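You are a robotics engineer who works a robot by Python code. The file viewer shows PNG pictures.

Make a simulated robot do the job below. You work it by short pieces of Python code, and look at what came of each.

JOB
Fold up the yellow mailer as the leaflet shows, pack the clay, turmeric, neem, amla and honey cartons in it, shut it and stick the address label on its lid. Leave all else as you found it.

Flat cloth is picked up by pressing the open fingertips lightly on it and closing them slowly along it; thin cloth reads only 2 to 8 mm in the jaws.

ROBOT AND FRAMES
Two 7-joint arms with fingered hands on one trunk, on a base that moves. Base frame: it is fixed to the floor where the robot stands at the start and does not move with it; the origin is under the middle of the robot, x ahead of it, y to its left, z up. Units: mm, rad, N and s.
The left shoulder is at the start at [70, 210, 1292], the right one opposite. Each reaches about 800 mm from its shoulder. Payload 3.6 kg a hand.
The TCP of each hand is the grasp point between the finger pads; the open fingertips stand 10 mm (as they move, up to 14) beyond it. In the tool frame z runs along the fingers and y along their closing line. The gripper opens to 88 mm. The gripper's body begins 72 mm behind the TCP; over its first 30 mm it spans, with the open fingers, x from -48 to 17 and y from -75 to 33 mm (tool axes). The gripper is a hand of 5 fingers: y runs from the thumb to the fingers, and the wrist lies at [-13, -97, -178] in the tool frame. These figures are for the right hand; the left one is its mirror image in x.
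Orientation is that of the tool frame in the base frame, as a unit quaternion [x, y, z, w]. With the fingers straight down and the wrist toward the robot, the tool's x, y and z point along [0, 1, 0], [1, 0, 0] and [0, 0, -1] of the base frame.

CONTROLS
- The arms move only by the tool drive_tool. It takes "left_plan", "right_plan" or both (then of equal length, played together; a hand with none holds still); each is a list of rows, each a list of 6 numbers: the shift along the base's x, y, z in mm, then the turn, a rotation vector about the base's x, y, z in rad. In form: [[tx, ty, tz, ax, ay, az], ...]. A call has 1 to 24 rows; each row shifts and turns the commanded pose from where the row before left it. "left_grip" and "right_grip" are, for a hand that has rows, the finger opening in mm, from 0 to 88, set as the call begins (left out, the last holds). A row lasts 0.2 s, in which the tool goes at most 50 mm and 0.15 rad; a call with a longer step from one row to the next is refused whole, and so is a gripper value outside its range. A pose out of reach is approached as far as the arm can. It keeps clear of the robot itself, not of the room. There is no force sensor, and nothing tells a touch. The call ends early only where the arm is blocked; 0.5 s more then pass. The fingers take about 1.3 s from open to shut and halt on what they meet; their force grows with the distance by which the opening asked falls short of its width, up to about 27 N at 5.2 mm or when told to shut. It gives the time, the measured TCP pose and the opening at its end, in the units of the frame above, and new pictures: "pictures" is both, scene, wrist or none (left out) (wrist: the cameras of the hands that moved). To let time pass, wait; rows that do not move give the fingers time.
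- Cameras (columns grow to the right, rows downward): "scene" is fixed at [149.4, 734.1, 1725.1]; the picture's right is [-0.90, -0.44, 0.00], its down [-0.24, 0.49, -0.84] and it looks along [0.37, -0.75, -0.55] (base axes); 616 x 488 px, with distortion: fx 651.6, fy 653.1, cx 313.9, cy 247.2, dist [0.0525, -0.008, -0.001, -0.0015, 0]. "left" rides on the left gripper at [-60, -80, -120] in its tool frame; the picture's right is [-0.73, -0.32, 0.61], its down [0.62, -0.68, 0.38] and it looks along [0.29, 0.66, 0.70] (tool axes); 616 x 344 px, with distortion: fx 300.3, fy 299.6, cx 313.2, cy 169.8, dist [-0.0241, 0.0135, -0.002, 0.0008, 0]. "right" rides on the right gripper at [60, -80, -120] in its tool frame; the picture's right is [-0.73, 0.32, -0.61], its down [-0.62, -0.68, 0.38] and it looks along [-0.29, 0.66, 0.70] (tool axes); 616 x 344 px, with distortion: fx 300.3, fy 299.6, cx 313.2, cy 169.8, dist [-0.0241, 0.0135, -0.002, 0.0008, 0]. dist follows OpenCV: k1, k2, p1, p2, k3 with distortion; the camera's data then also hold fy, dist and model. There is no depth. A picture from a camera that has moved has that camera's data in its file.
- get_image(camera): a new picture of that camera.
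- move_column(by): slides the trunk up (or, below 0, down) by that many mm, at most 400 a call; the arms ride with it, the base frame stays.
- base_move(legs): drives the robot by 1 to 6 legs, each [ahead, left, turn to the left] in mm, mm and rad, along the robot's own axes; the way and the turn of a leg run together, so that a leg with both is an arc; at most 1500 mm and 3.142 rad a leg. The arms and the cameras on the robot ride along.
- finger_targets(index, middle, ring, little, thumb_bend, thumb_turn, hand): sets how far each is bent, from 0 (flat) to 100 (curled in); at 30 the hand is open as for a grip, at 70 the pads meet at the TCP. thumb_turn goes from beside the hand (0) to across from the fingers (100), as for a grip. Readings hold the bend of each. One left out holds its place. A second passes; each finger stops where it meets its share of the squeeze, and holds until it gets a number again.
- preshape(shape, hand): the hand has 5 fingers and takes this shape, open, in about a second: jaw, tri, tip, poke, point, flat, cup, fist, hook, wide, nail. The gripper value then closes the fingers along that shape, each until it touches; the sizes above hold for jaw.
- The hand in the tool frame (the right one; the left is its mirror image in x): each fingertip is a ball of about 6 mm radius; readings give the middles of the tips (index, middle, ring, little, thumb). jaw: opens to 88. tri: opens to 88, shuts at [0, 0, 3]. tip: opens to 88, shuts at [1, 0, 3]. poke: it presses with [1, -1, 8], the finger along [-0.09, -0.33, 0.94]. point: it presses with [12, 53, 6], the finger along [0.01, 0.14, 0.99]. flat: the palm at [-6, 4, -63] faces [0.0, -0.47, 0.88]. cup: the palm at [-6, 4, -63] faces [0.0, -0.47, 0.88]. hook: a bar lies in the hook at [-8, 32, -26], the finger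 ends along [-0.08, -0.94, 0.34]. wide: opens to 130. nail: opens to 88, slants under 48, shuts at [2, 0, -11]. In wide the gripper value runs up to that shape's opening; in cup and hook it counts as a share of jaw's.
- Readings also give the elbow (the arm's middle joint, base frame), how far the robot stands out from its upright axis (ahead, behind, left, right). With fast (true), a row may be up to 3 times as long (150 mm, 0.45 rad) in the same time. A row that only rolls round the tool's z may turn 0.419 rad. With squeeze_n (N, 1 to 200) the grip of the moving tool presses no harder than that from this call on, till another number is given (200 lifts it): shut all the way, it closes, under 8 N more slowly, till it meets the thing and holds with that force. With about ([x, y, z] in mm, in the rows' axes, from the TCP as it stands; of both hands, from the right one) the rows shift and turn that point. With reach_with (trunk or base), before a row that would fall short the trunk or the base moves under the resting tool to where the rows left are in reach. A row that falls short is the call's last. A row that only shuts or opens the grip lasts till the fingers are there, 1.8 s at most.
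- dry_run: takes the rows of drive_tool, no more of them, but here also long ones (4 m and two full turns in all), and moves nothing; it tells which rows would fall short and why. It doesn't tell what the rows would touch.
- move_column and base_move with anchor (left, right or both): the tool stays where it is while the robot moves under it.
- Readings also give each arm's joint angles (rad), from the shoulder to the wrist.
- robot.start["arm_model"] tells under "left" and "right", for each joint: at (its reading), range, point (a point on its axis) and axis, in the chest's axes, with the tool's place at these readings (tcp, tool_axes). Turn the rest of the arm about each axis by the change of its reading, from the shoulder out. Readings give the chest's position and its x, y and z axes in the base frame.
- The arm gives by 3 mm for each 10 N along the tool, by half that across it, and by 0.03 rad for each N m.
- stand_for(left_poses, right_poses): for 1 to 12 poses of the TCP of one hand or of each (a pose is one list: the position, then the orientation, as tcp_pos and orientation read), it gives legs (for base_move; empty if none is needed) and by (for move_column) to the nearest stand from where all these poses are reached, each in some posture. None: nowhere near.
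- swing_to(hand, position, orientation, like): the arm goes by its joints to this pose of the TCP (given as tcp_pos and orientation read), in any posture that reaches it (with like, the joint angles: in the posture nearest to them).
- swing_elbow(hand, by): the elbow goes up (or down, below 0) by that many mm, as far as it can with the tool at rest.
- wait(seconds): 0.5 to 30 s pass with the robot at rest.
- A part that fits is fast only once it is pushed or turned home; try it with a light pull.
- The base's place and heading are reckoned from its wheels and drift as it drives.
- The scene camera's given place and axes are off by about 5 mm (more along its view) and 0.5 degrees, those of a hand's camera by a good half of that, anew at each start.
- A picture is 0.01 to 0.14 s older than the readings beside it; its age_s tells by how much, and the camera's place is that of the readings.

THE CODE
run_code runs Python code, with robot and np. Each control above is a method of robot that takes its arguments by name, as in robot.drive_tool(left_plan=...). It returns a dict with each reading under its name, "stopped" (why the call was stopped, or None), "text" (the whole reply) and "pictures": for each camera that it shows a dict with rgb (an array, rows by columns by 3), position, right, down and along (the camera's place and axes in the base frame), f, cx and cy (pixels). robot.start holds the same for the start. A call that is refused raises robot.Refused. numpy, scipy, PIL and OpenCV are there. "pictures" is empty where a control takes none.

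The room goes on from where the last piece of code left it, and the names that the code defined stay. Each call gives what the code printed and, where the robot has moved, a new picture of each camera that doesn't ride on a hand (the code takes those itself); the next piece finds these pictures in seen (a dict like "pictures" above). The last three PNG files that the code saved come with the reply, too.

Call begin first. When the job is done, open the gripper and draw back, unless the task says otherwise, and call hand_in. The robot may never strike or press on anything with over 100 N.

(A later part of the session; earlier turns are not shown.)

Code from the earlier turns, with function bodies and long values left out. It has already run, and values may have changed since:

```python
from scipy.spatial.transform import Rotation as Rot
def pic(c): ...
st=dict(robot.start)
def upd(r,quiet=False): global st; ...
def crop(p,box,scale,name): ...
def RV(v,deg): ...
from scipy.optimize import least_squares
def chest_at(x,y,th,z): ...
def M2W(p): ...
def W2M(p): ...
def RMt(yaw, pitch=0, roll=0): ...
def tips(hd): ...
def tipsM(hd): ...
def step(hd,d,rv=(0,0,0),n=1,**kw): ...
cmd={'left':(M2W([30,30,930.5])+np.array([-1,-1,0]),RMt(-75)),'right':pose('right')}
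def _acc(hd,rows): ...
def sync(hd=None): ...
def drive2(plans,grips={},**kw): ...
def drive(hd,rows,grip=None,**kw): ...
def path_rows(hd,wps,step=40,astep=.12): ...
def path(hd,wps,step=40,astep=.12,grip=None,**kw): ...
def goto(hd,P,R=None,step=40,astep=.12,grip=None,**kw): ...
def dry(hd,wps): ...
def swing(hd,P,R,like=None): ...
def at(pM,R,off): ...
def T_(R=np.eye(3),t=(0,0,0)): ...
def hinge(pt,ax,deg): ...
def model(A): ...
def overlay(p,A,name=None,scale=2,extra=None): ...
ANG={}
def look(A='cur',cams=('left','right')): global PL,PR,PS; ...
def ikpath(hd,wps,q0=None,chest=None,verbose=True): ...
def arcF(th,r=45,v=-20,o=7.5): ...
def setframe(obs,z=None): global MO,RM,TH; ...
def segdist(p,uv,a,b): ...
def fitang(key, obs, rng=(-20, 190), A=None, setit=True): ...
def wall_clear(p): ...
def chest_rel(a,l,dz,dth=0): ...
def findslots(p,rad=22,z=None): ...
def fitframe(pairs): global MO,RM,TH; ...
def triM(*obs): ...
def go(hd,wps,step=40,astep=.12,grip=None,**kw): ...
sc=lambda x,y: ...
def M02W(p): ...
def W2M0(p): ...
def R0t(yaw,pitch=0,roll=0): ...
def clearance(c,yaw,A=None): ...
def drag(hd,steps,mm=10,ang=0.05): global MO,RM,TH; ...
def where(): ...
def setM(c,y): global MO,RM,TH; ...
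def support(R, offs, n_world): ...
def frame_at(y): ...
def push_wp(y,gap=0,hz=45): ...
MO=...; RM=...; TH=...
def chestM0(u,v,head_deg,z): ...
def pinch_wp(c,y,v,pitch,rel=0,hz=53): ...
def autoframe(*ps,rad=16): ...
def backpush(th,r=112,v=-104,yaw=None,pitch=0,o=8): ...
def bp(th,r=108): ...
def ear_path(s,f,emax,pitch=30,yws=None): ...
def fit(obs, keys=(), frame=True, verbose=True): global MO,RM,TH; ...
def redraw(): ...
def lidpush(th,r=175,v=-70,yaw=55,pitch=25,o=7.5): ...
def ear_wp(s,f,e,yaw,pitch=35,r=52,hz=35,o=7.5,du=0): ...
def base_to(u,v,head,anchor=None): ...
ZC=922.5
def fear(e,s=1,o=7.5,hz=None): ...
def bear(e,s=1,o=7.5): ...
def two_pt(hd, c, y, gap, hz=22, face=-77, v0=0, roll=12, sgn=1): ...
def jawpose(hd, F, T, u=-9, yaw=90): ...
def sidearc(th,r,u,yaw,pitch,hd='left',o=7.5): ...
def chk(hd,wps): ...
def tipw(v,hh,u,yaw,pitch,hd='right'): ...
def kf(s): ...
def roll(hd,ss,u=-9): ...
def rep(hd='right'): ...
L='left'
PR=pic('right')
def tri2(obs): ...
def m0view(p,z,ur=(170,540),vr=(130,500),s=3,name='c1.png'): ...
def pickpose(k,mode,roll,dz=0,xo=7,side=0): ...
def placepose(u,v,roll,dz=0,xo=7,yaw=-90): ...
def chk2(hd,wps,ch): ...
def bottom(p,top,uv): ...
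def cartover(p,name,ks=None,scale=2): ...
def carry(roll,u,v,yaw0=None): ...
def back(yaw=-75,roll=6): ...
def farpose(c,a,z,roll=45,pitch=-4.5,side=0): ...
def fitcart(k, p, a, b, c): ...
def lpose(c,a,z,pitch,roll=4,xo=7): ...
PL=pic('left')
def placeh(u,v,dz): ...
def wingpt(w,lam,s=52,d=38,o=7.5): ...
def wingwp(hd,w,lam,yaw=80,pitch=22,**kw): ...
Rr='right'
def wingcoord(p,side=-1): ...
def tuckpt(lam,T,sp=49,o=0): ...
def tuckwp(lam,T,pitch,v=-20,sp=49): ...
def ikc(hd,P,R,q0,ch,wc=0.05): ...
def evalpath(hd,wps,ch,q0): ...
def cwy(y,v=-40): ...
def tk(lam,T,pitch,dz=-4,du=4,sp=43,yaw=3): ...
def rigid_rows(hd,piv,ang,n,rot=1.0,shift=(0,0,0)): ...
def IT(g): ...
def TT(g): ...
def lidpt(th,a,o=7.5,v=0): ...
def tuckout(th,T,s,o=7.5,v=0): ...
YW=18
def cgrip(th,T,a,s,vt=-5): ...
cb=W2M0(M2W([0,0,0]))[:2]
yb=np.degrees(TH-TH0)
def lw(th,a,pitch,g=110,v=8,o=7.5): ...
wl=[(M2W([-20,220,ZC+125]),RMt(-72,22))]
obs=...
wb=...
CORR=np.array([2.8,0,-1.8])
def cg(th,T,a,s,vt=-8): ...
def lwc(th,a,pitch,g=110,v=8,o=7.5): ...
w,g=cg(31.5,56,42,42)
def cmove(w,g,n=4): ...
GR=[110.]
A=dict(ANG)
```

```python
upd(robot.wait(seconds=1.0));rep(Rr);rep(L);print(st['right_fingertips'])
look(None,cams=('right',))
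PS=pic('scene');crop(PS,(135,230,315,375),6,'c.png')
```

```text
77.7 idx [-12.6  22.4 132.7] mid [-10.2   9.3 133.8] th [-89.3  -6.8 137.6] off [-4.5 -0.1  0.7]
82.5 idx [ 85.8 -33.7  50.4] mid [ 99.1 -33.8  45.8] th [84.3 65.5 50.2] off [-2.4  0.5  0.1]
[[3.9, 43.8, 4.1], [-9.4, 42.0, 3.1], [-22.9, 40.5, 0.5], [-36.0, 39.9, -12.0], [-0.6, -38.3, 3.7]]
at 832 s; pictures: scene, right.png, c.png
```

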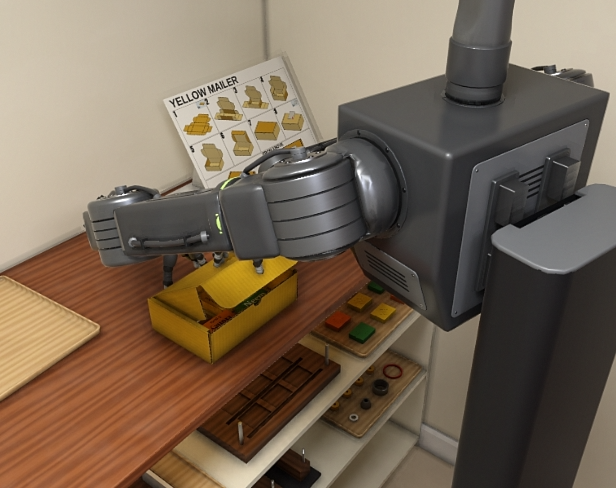

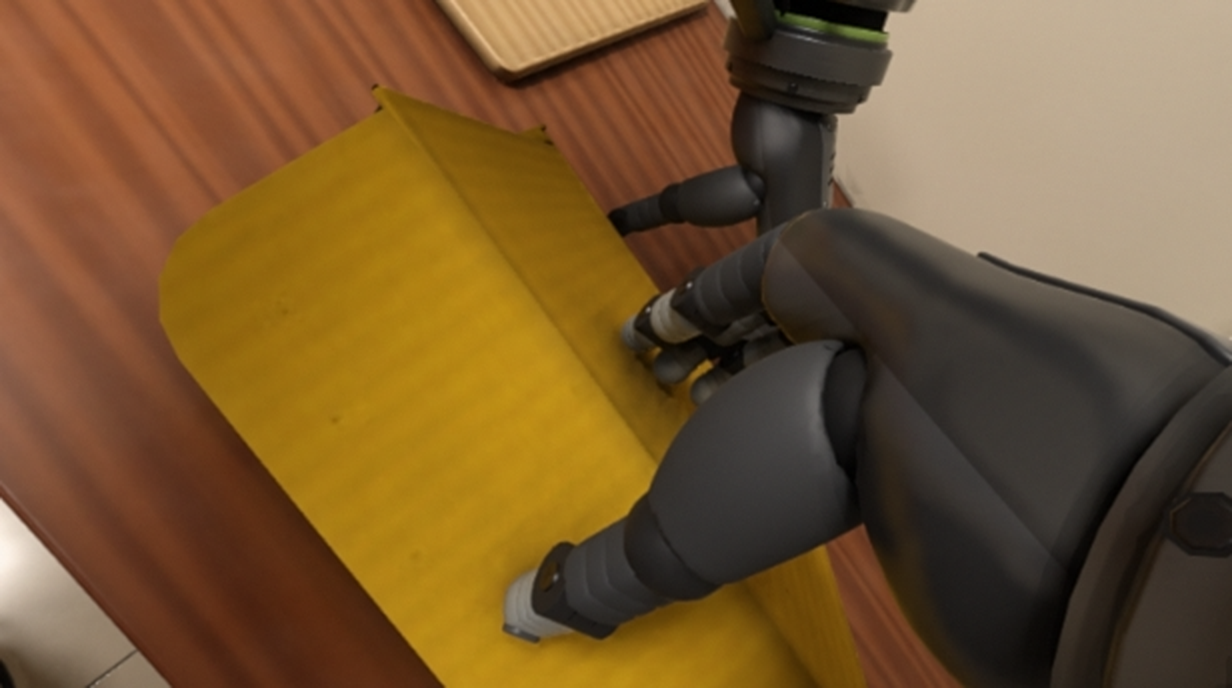

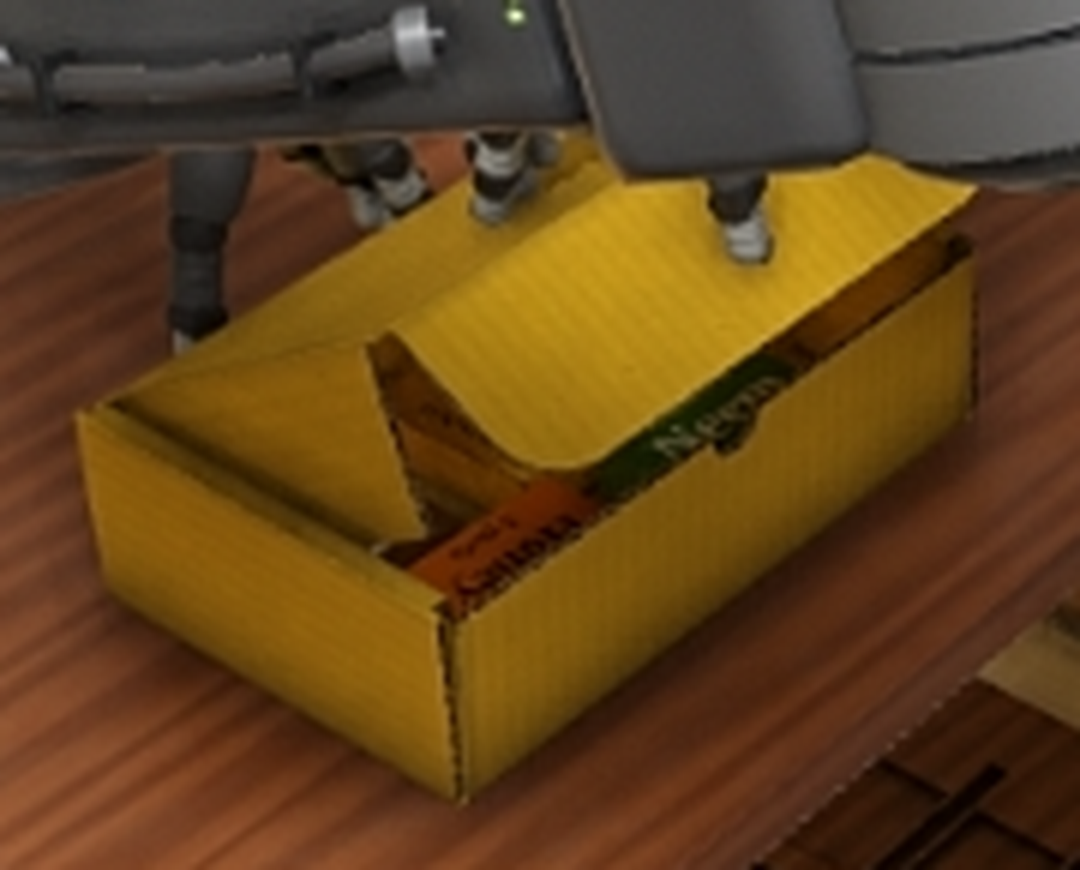

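```python
def cfix(th,T,s,vt=-6,corr=(4.3,0,-1.0)):
    tp=np.array(st['right_fingertips']);I,Tt=tp[0],tp[4]
    Tm=tuckout(th,T,s,v=vt)
    def f(x):
        d=RM.T@RMt(YW,x[0])@(I-Tt);return (d-(lidpt(th,x[1])-Tm))[[0,2]]
    x=least_squares(f,[5,50]).x
    P,R=at(Tm,RMt(YW,x[0]),Tt);print((th,T,s),'pitch,a',x.round(1),'thumb',(Tm-[0,0,ZC]).round(1))
    return (P+RM@np.array(corr),R)
wps=[cfix(31,63,39),cfix(30.5,75,40),cfix(30,88,40)]
go(Rr,wps,step=3,astep=.03)
rep(Rr);rep(L);print(st['right_fingertips'])
A=dict(ANG);A.update(L=180-30-89,B=89,T=88)
look(A,cams=('right',))
PS=pic('scene');crop(PS,(135,230,315,375),6,'c.png')
```

```text
(31, 63, 39) pitch,a [-0.3 41.7] thumb [-89.4  -6.  134.7]
(30.5, 75, 40) pitch,a [ 4.6 45.1] thumb [-86.8  -6.  125.2]
(30, 88, 40) pitch,a [ 7.7 51.6] thumb [-81.3  -6.  116.8]
every row is in reach
78.8 idx [ -6.2  24.2 125.1] mid [ -0.1  12.6 127.8] th [-89.2  -6.3 117.4] off [-3.1  1.1  0.5]
82.5 idx [ 85.5 -33.9  50.5] mid [ 98.9 -34.   45.9] th [84.  65.3 50.3] off [-2.6  0.4  0.2]
[[4.2, 41.4, 5.4], [-8.7, 44.0, 3.1], [-23.3, 45.0, -0.3], [-34.7, 43.0, -14.7], [1.0, -47.2, 1.6]]
at 834 s; pictures: scene, right.png, c.png
```

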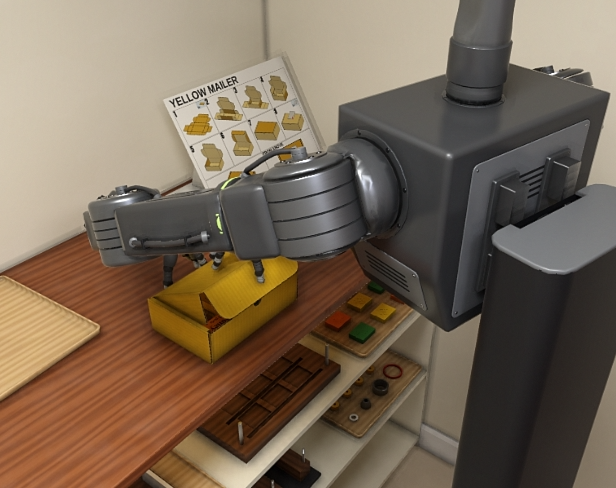

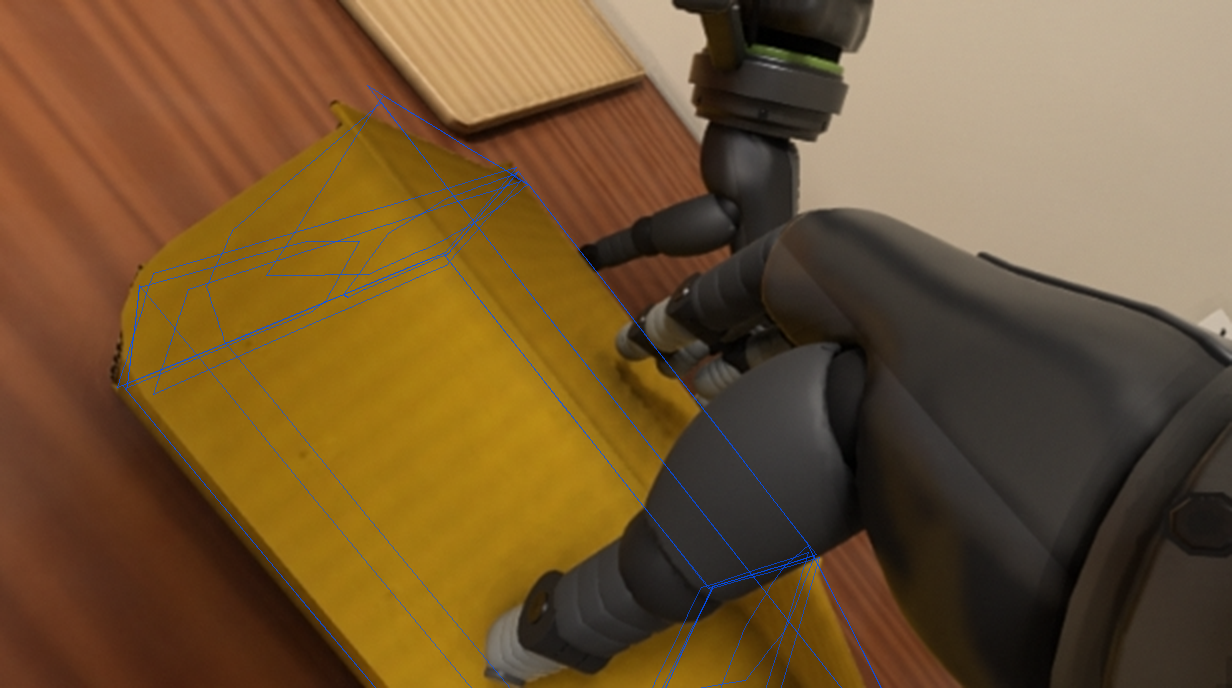

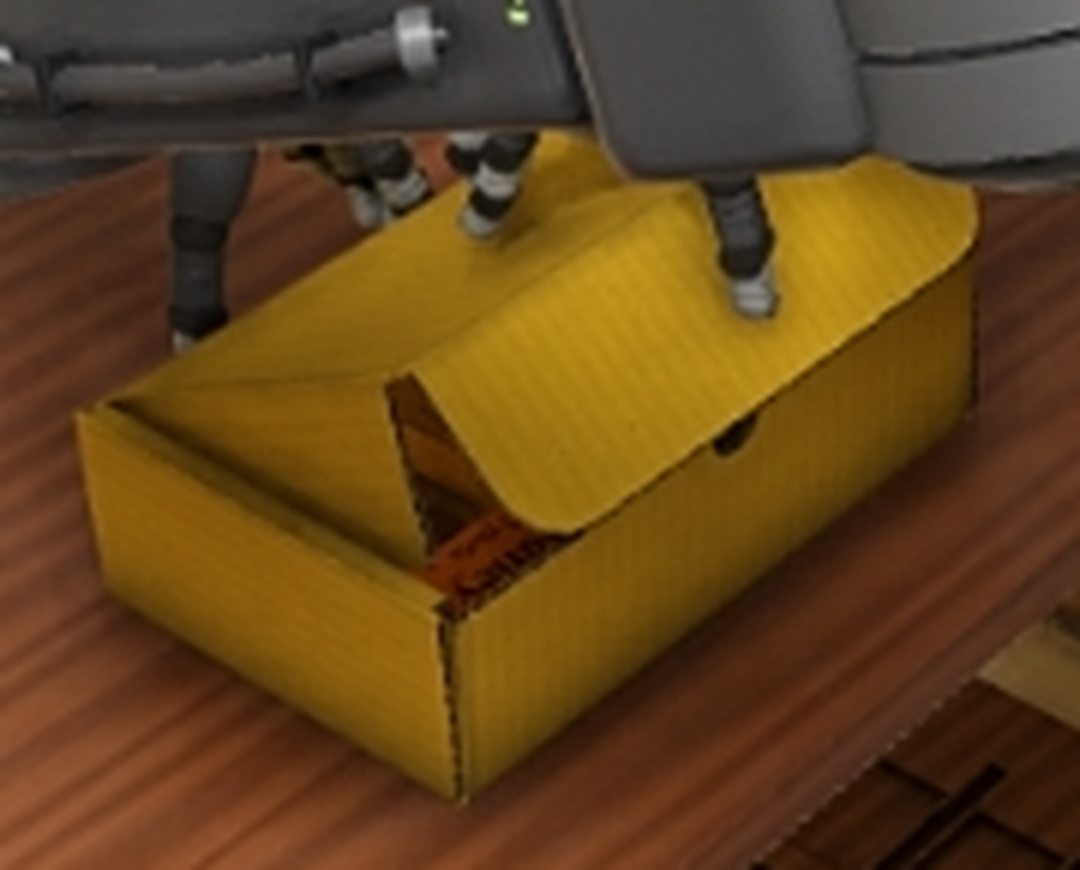

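```python
step(Rr,RM@np.array([13,0,-3.]),n=6)
rep(Rr);rep(L);print(st['right_fingertips'])
look(None,cams=('right',))
PS=pic('scene');crop(PS,(135,230,315,375),6,'c.png')
```

```text
right off cmd by (M) [-5.   0.9  1. ] 0.008
78.2 idx [  4.9  23.8 122.5] mid [ 11.1  12.2 125.2] th [-76.9  -7.  114.7] off [-5.   0.9  1. ]
82.3 idx [ 85.7 -33.8  50.7] mid [ 99.1 -33.9  46.1] th [84.2 65.4 50.5] off [-2.4  0.4  0.4]
[[4.2, 41.4, 5.4], [-8.7, 44.0, 3.1], [-23.3, 45.0, -0.3], [-34.7, 43.0, -14.7], [0.0, -46.2, 2.0]]
at 836 s; pictures: scene, right.png, c.png
```

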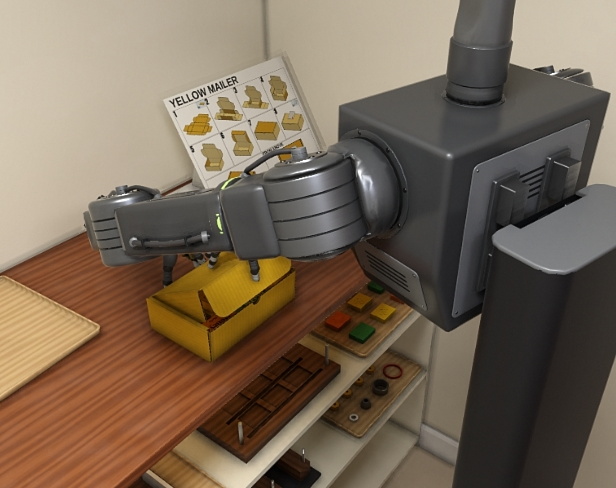

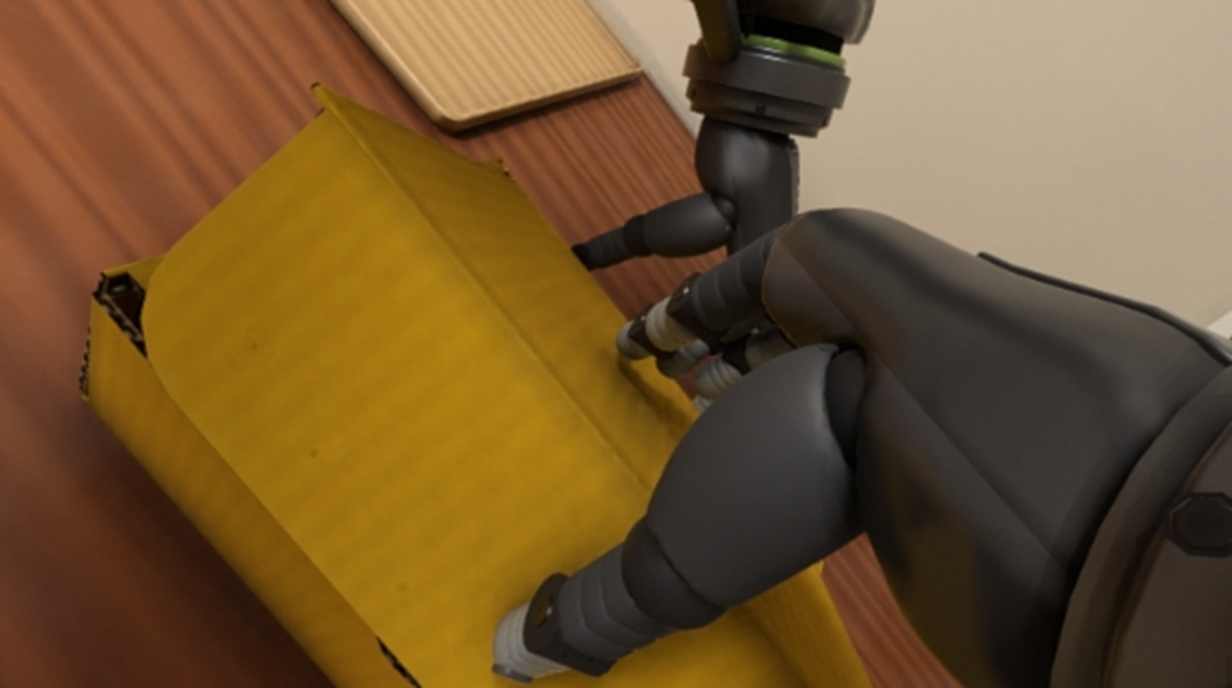

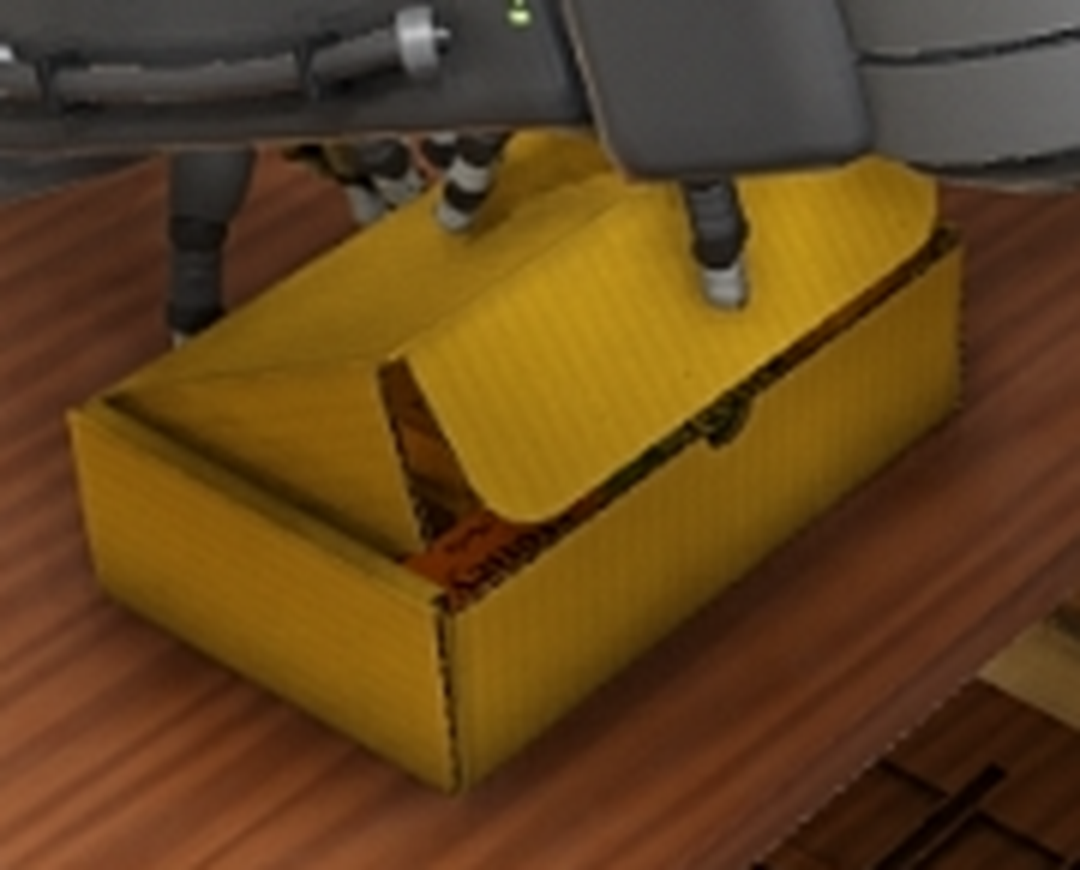

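```python
ANG.update(L=62,B=89,T=85,F=86)
obs=[(PR,(97,294),('F',3)),(PR,(83,398),(-78.5,117,-1.5)),(PR,(316,89),('L',3)),(PR,(210,441),('T',4,5)),(PR,(400,664),('T',4,5)),(PR,(240,186),('T',7,0)),(PR,(450,277),('L',2,3)),(PR,(620,468),('L',2,3)),(PR,(503,163),('B',3)),(PR,(300,658),(-78.5,20,-1.5))][:-1]
MOs,THs=MO.copy(),TH
fit(obs,['L','T'],True)
m=model(ANG);print('theta',180-ANG['L']-ANG['B'],'tip',(m['T'][4]-[0,0,ZC]).round(1),'wall',(m['F'][2]-[0,0,ZC]).round(1),'crease',(m['L'][2]-[0,0,ZC]).round(1))
overlay(PR,ANG,'right.png');rep(Rr);rep(L)
PL=pic('left');overlay(PL,ANG,'left.png')
```

```text
res [0.9 1.1 1.2 0.2 0.5 0.8 1.6 0.6 0.3] {'L': 63.0, 'T': 81.3}
centre M0 [46.1 31.8] yaw -5.2
theta 28.0 tip [-93.  -86.   92.6] wall [ -82.  -116.    70.8] crease [ -56.  -108.   142.3]
78.2 idx [  2.   23.2 122.5] mid [  7.9  11.5 125.2] th [-80.4  -5.9 114.7] off [-5.  1.  1.]
82.3 idx [ 81.5 -36.1  50.7] mid [ 94.9 -36.5  46.1] th [82.1 63.1 50.5] off [-2.4  0.5  0.4]
at 836 s; pictures: right.png, left.png
```

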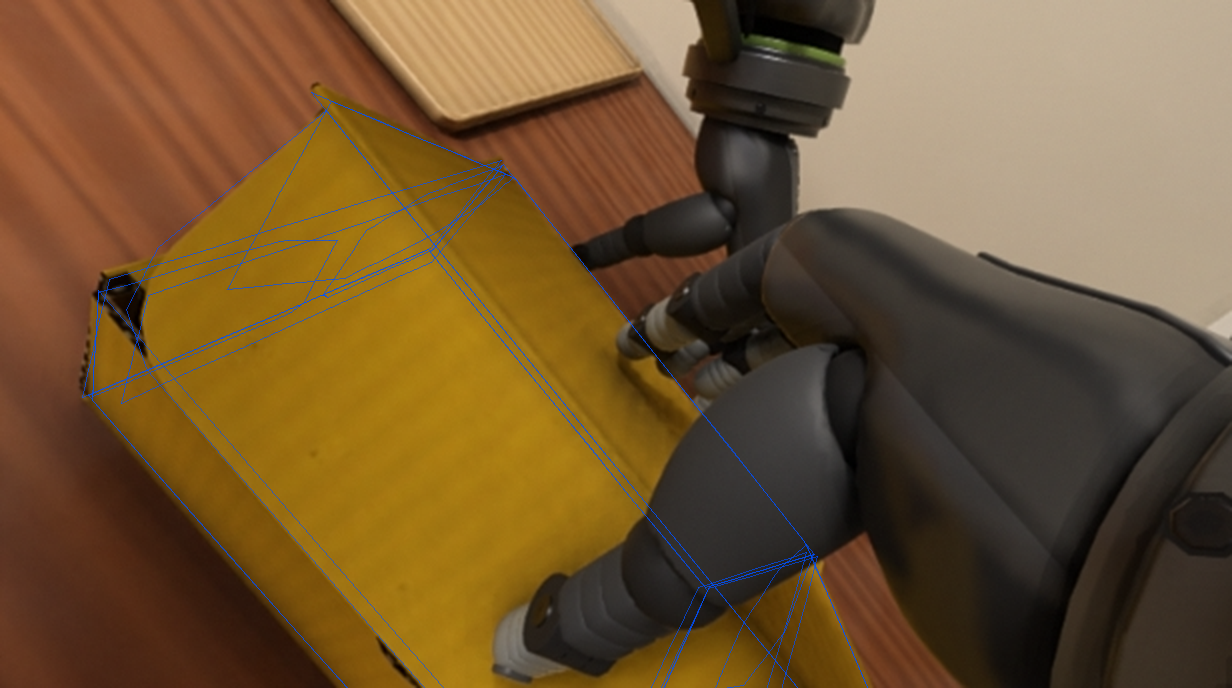

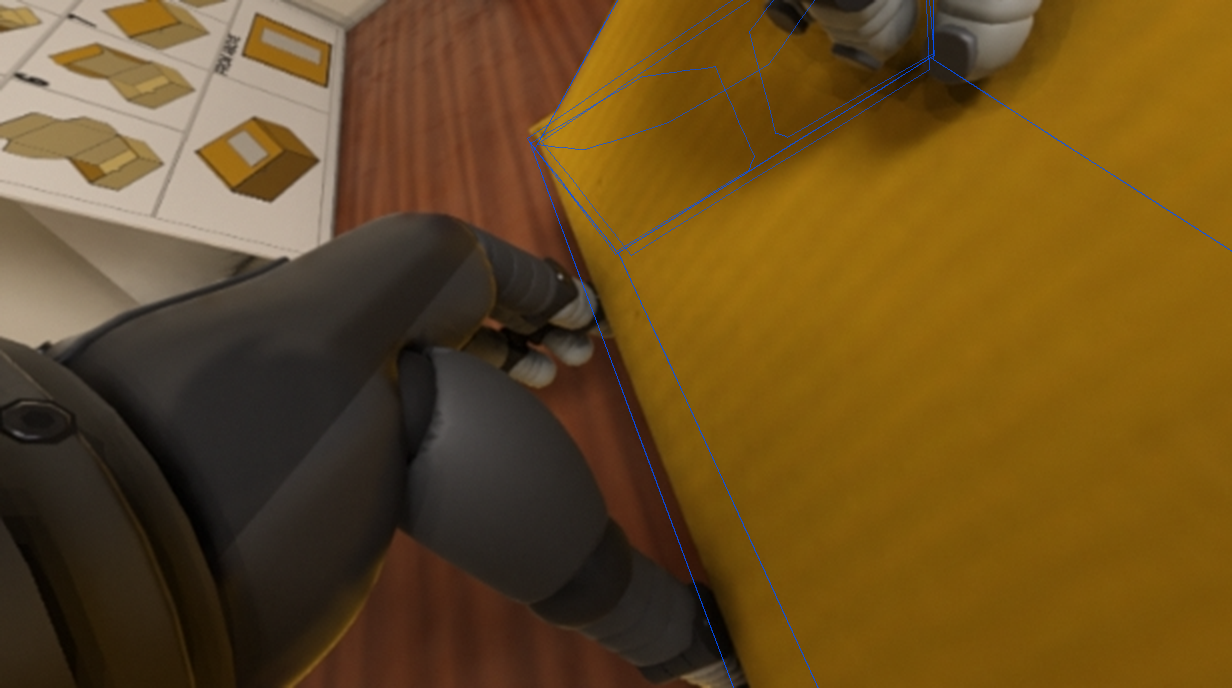

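```python
step(Rr,RM@np.array([13,0,-8.]),n=7)
rep(Rr);rep(L);print(st['right_fingertips'])
A=dict(ANG);A.update(L=63,T=100)
look(A,cams=('right',))
PS=pic('scene');crop(PS,(135,230,315,375),6,'c.png')
```

```text
right off cmd by (M) [-4.9  0.5  1.6] 0.008
78.8 idx [ 15.8  22.7 115.6] mid [ 20.9  11.  117.8] th [-67.4  -6.4 107.3] off [-4.9  0.5  1.6]
78.5 idx [ 81.6 -35.9  50.9] mid [ 95.  -36.3  46.3] th [82.3 59.9 49.9] off [-2.4  0.7  0.6]
[[4.0, 42.2, 5.0], [-8.7, 44.0, 3.1], [-23.3, 45.0, -0.3], [-34.7, 43.0, -14.7], [0.0, -46.2, 2.0]]
at 839 s; pictures: scene, right.png, c.png
```

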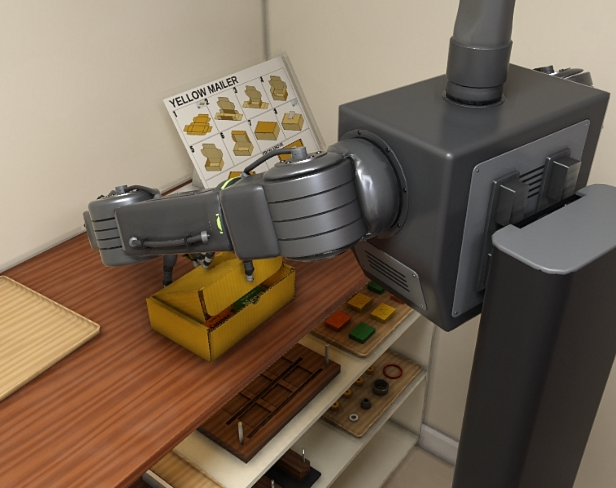

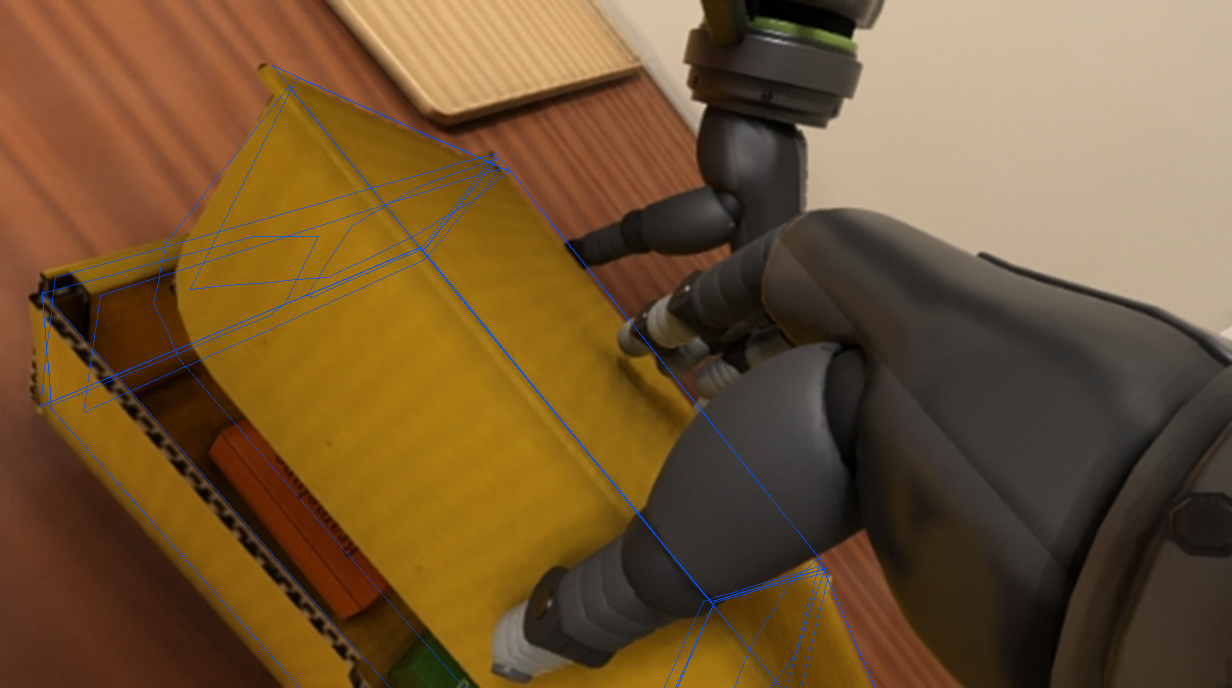

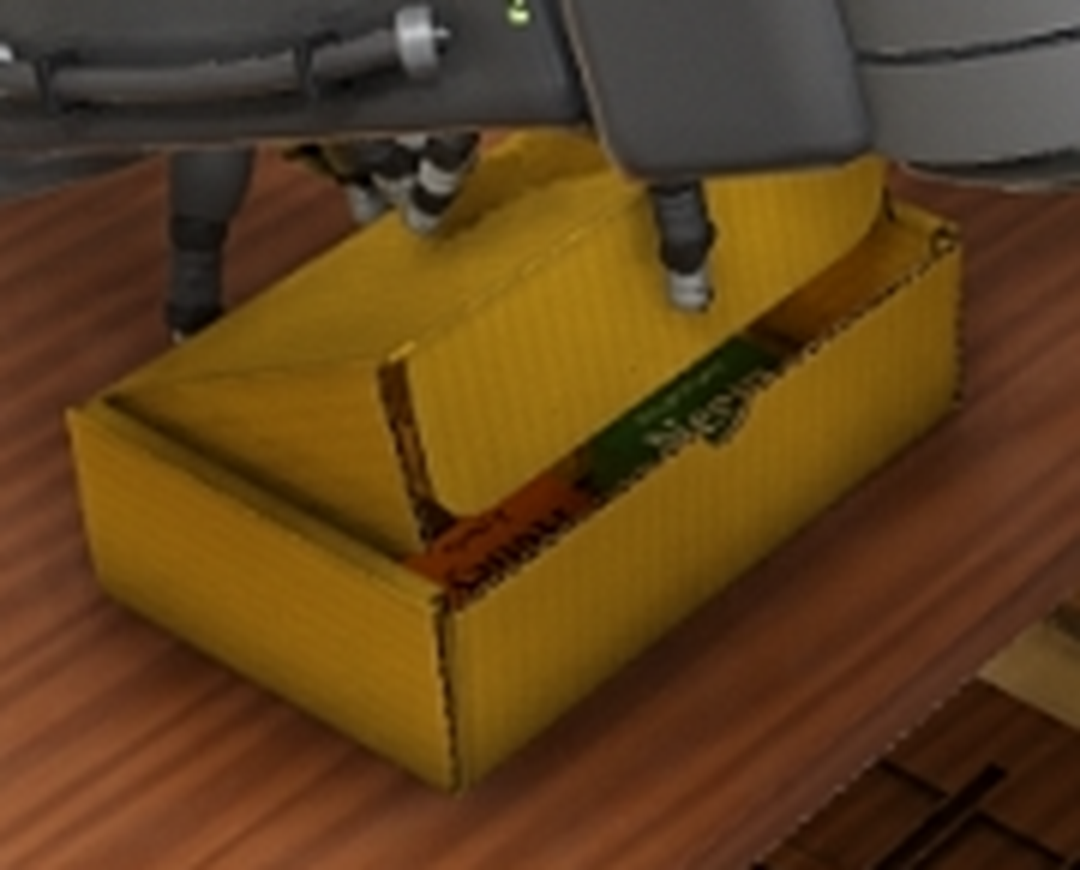

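```python
def hinge_wps(hd,degs,du=0):
    P,R=cmd[hd];H=M2W([78,0,ZC+71]);out=[]
    for k,dg in enumerate(degs):
        Q=RM@RV([0,1,0],-dg)@RM.T
        out.append((H+Q@(P-H)+RM@np.array([du*(k+1)/len(degs),0,0]),Q@R))
    return out
wps=hinge_wps(Rr,[3,6,9],du=-1.0);print([W2M(w[0]).round(1) for w in wps],W2M(cmd[Rr][0]).round(1))
go(Rr,wps,step=3,astep=.03)
rep(Rr);rep(L)
A=dict(ANG);A.update(L=72,T=101)
look(A,cams=('right',))
PS=pic('scene');crop(PS,(135,230,315,375),6,'c.png')
```

```text
[array([ -21.3,    6.2, 1031. ]), array([ -23.4,    6.2, 1025.8]), array([ -25.3,    6.2, 1020.4])] [ -18.8    6.2 1036.1]
every row is in reach
right off cmd by (M) [-4.9  1.9  0.8] 0.008
77.6 idx [ 10.   24.9 106.6] mid [ 13.5  12.3 108.6] th [-70.   -4.1  83.2] off [-4.9  1.9  0.8]
75.5 idx [ 81.2 -28.7  48.4] mid [ 95.6 -36.6  46.4] th [82.  59.4 50.5] off [-1.7  0.4  0.6]
at 843 s; pictures: scene, right.png, c.png
```

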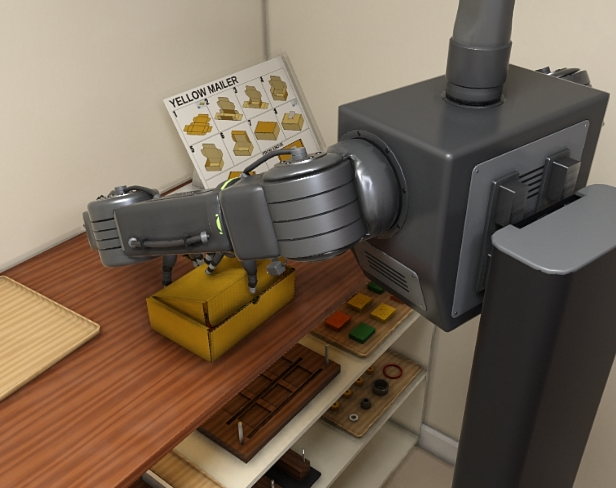

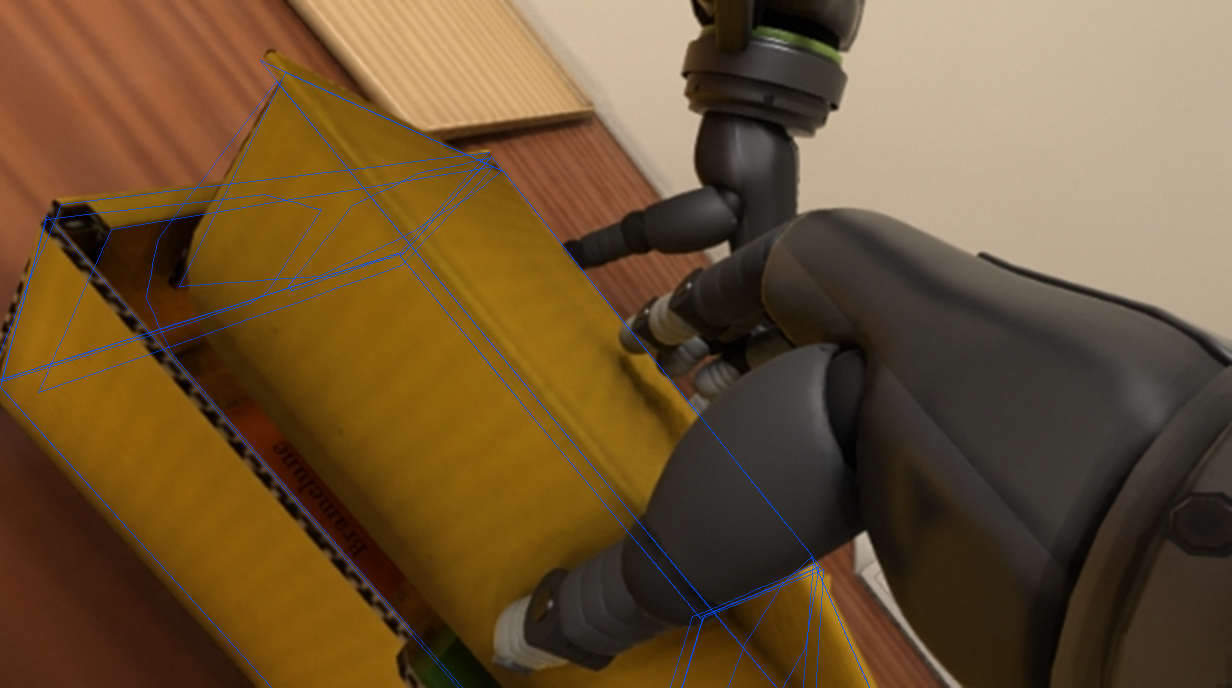

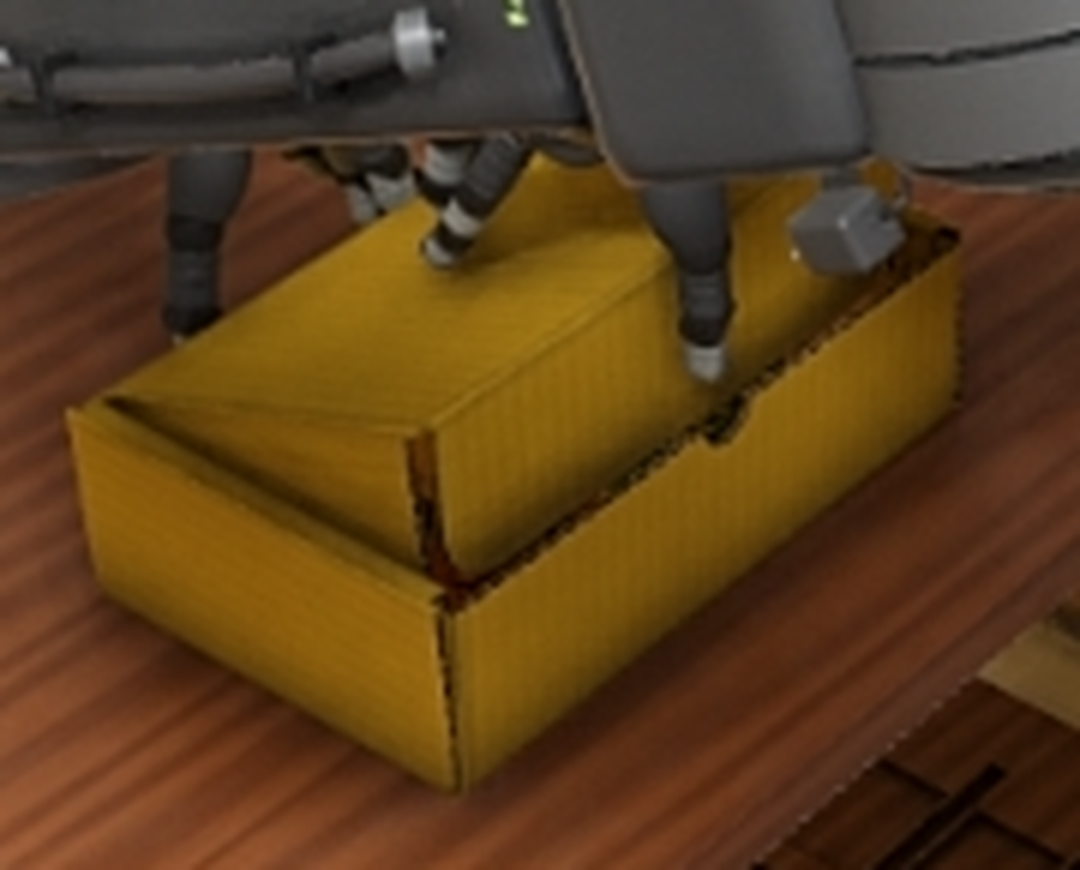

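```python
P,R=cmd[Rr];Tw=np.array(tips(Rr))[4];Q=RM@RV([0,1,0],2.5)@RM.T
w1=(Tw+Q@(P-Tw)+RM@np.array([-4,0,0]),Q@R)
w2=(w1[0]+RM@np.array([-20,0,0.5]),w1[1])
go(Rr,[w1,w2],step=3,astep=.02)
rep(Rr);rep(L)
A=dict(ANG);A.update(L=75,T=94)
look(A,cams=('right',))
PS=pic('scene');crop(PS,(135,230,315,375),6,'c.png')
```

```text
every row is in reach
78.3 idx [ -9.8  25.2 105.2] mid [ -8.4  10.7 106.4] th [-93.7  -6.5  84.1] off [-3.8  0.3  1.1]
82.5 idx [ 81.3 -36.6  50.2] mid [ 94.7 -36.5  45.7] th [81.8 62.2 49.9] off [-2.6  0.4  0. ]
at 848 s; pictures: scene, right.png, c.png
```

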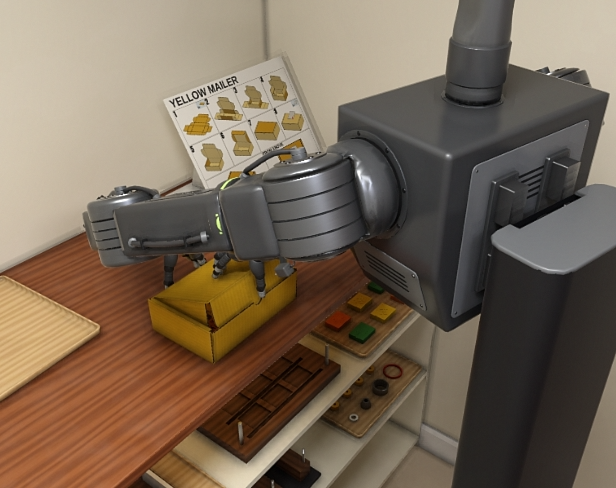

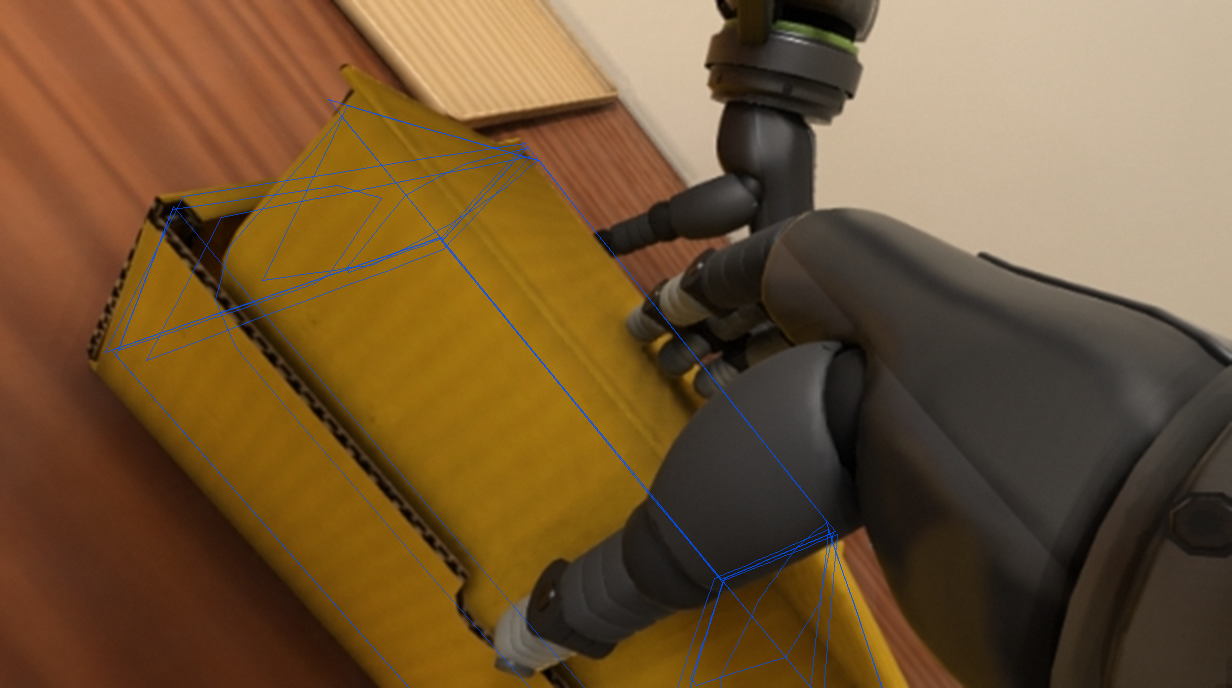

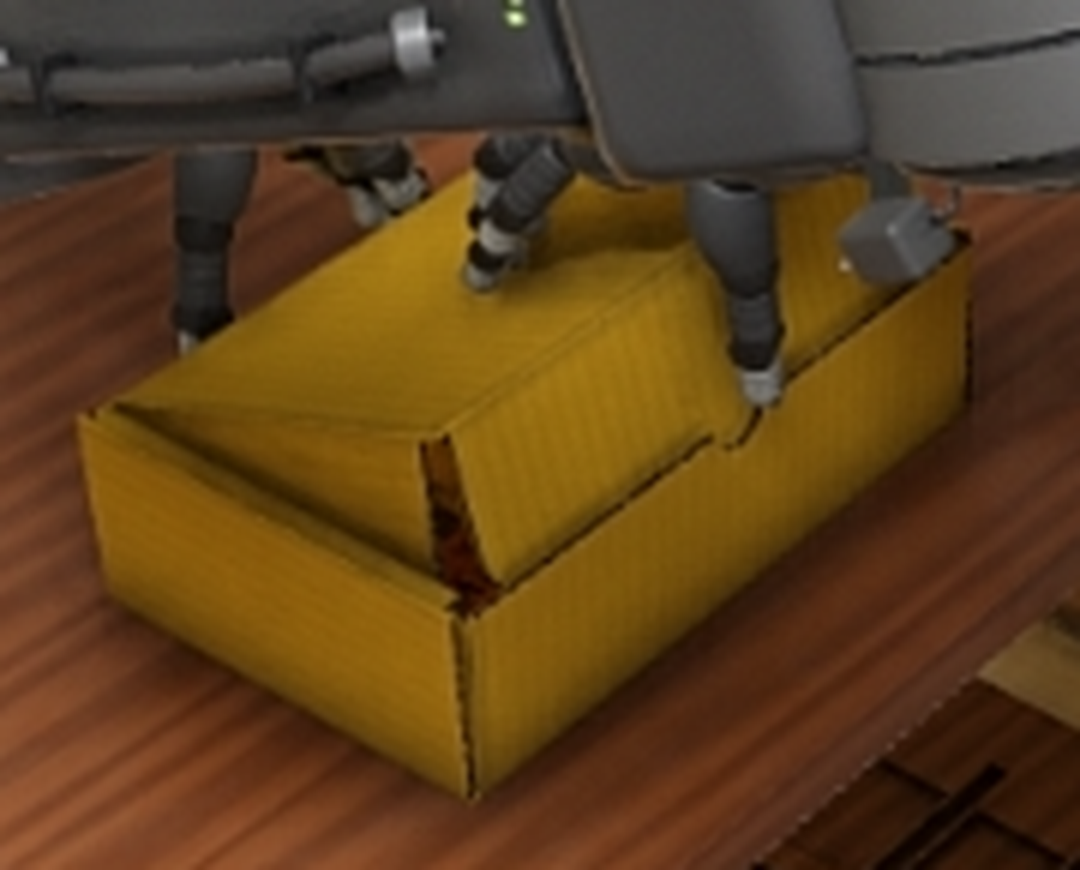

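```python
print(st['right_bend'])
upd(robot.finger_targets(thumb_bend=10,hand=Rr));rep(Rr);print(st['right_bend'])
step(Rr,RM@np.array([-3.5,0,-13.]),n=6)
rep(Rr);rep(L)
look(None,cams=('right',))
PS=pic('scene');crop(PS,(135,230,315,375),6,'c.png')
```

```text
[34.0, 34.0, 35.0, 36.0, 33.0, 98.0]
91.0 idx [-13.   23.9 105.5] mid [ -9.1  10.  104.6] th [-109.8  -12.7   86.4] off [-4.1  0.3  1. ]
[35.0, 36.0, 35.0, 36.0, 14.0, 98.0]
right off cmd by (M) [-4.   0.7  1.4] 0.007
91.1 idx [-16.5  24.3  93. ] mid [-12.5  10.4  92.1] th [-113.6  -12.9   73.9] off [-4.   0.7  1.4]
86.8 idx [ 81.7 -37.2  50. ] mid [ 95.1 -37.1  45.5] th [82.2 62.6 49.8] off [-2.2 -0.1 -0.2]
at 850 s; pictures: scene, right.png, c.png
```

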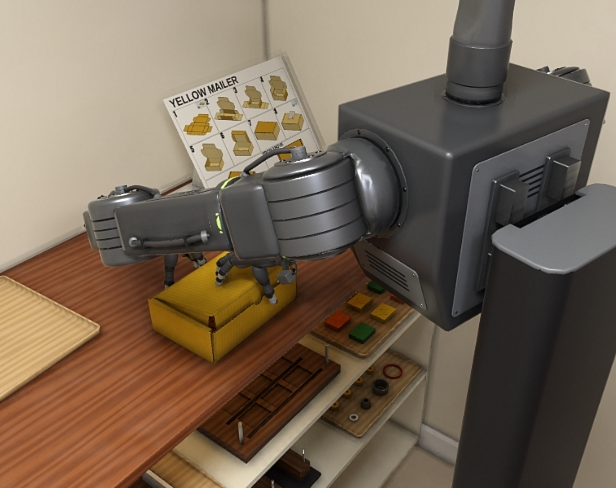

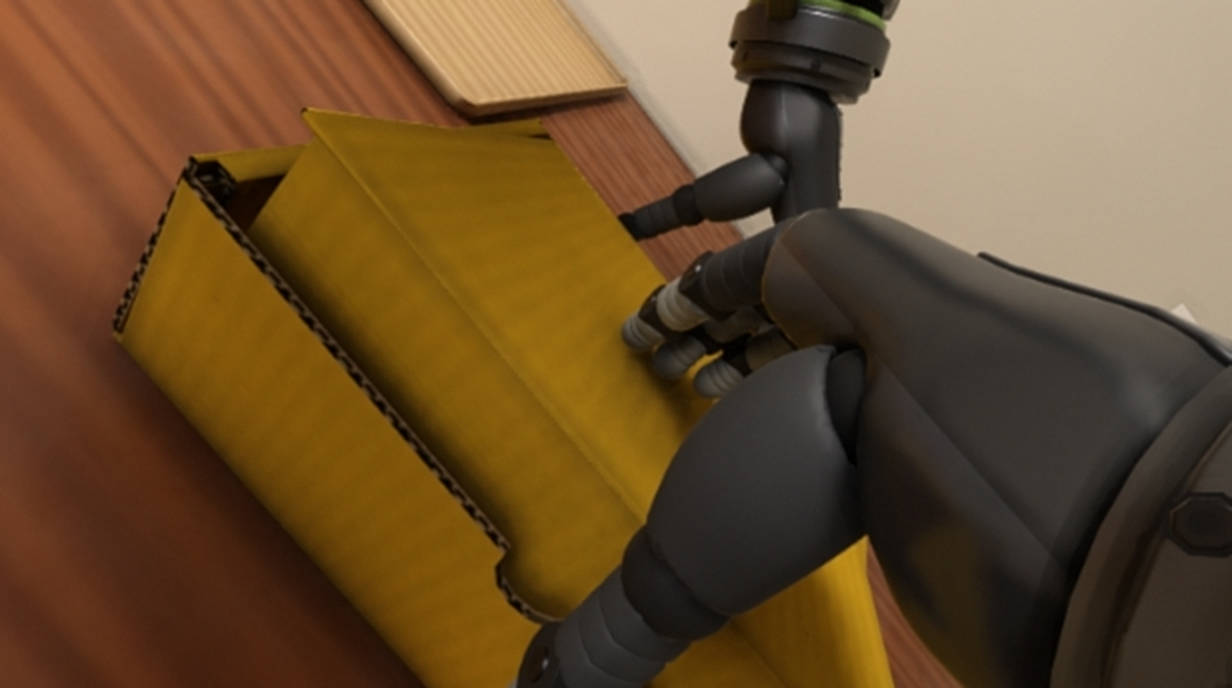

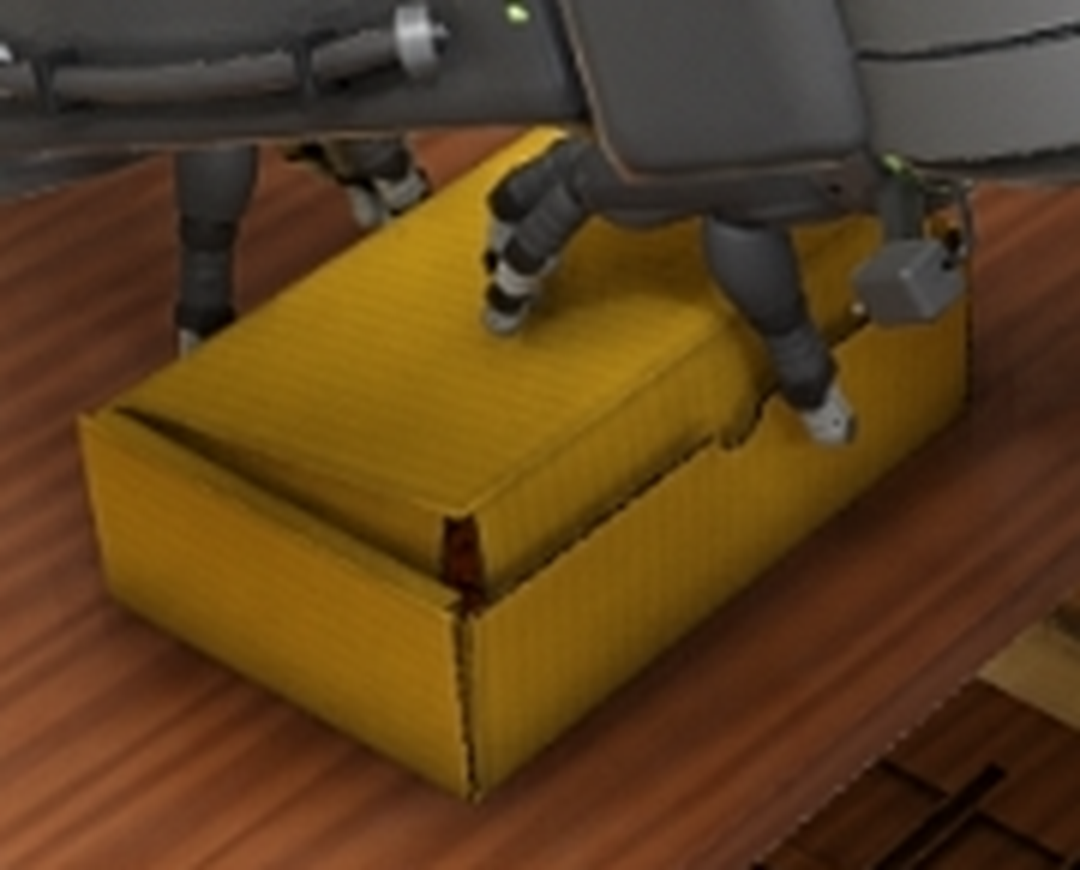

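```python
step(Rr,RM@np.array([-1.2,0,-15.]),n=7)
rep(Rr);rep(L)
look(None,cams=('right',))
PS=pic('scene');crop(PS,(135,230,315,375),6,'c.png')
```

```text
89.7 idx [-18.8  22.9  74.4] mid [-13.1   9.8  75.7] th [-115.3  -13.7   56.8] off [-3.8 -0.2  0. ]
86.8 idx [ 81.8 -37.4  50. ] mid [ 95.1 -37.3  45.5] th [82.2 62.4 49.8] off [-2.2 -0.3 -0.2]
at 852 s; pictures: scene, right.png, c.png
```

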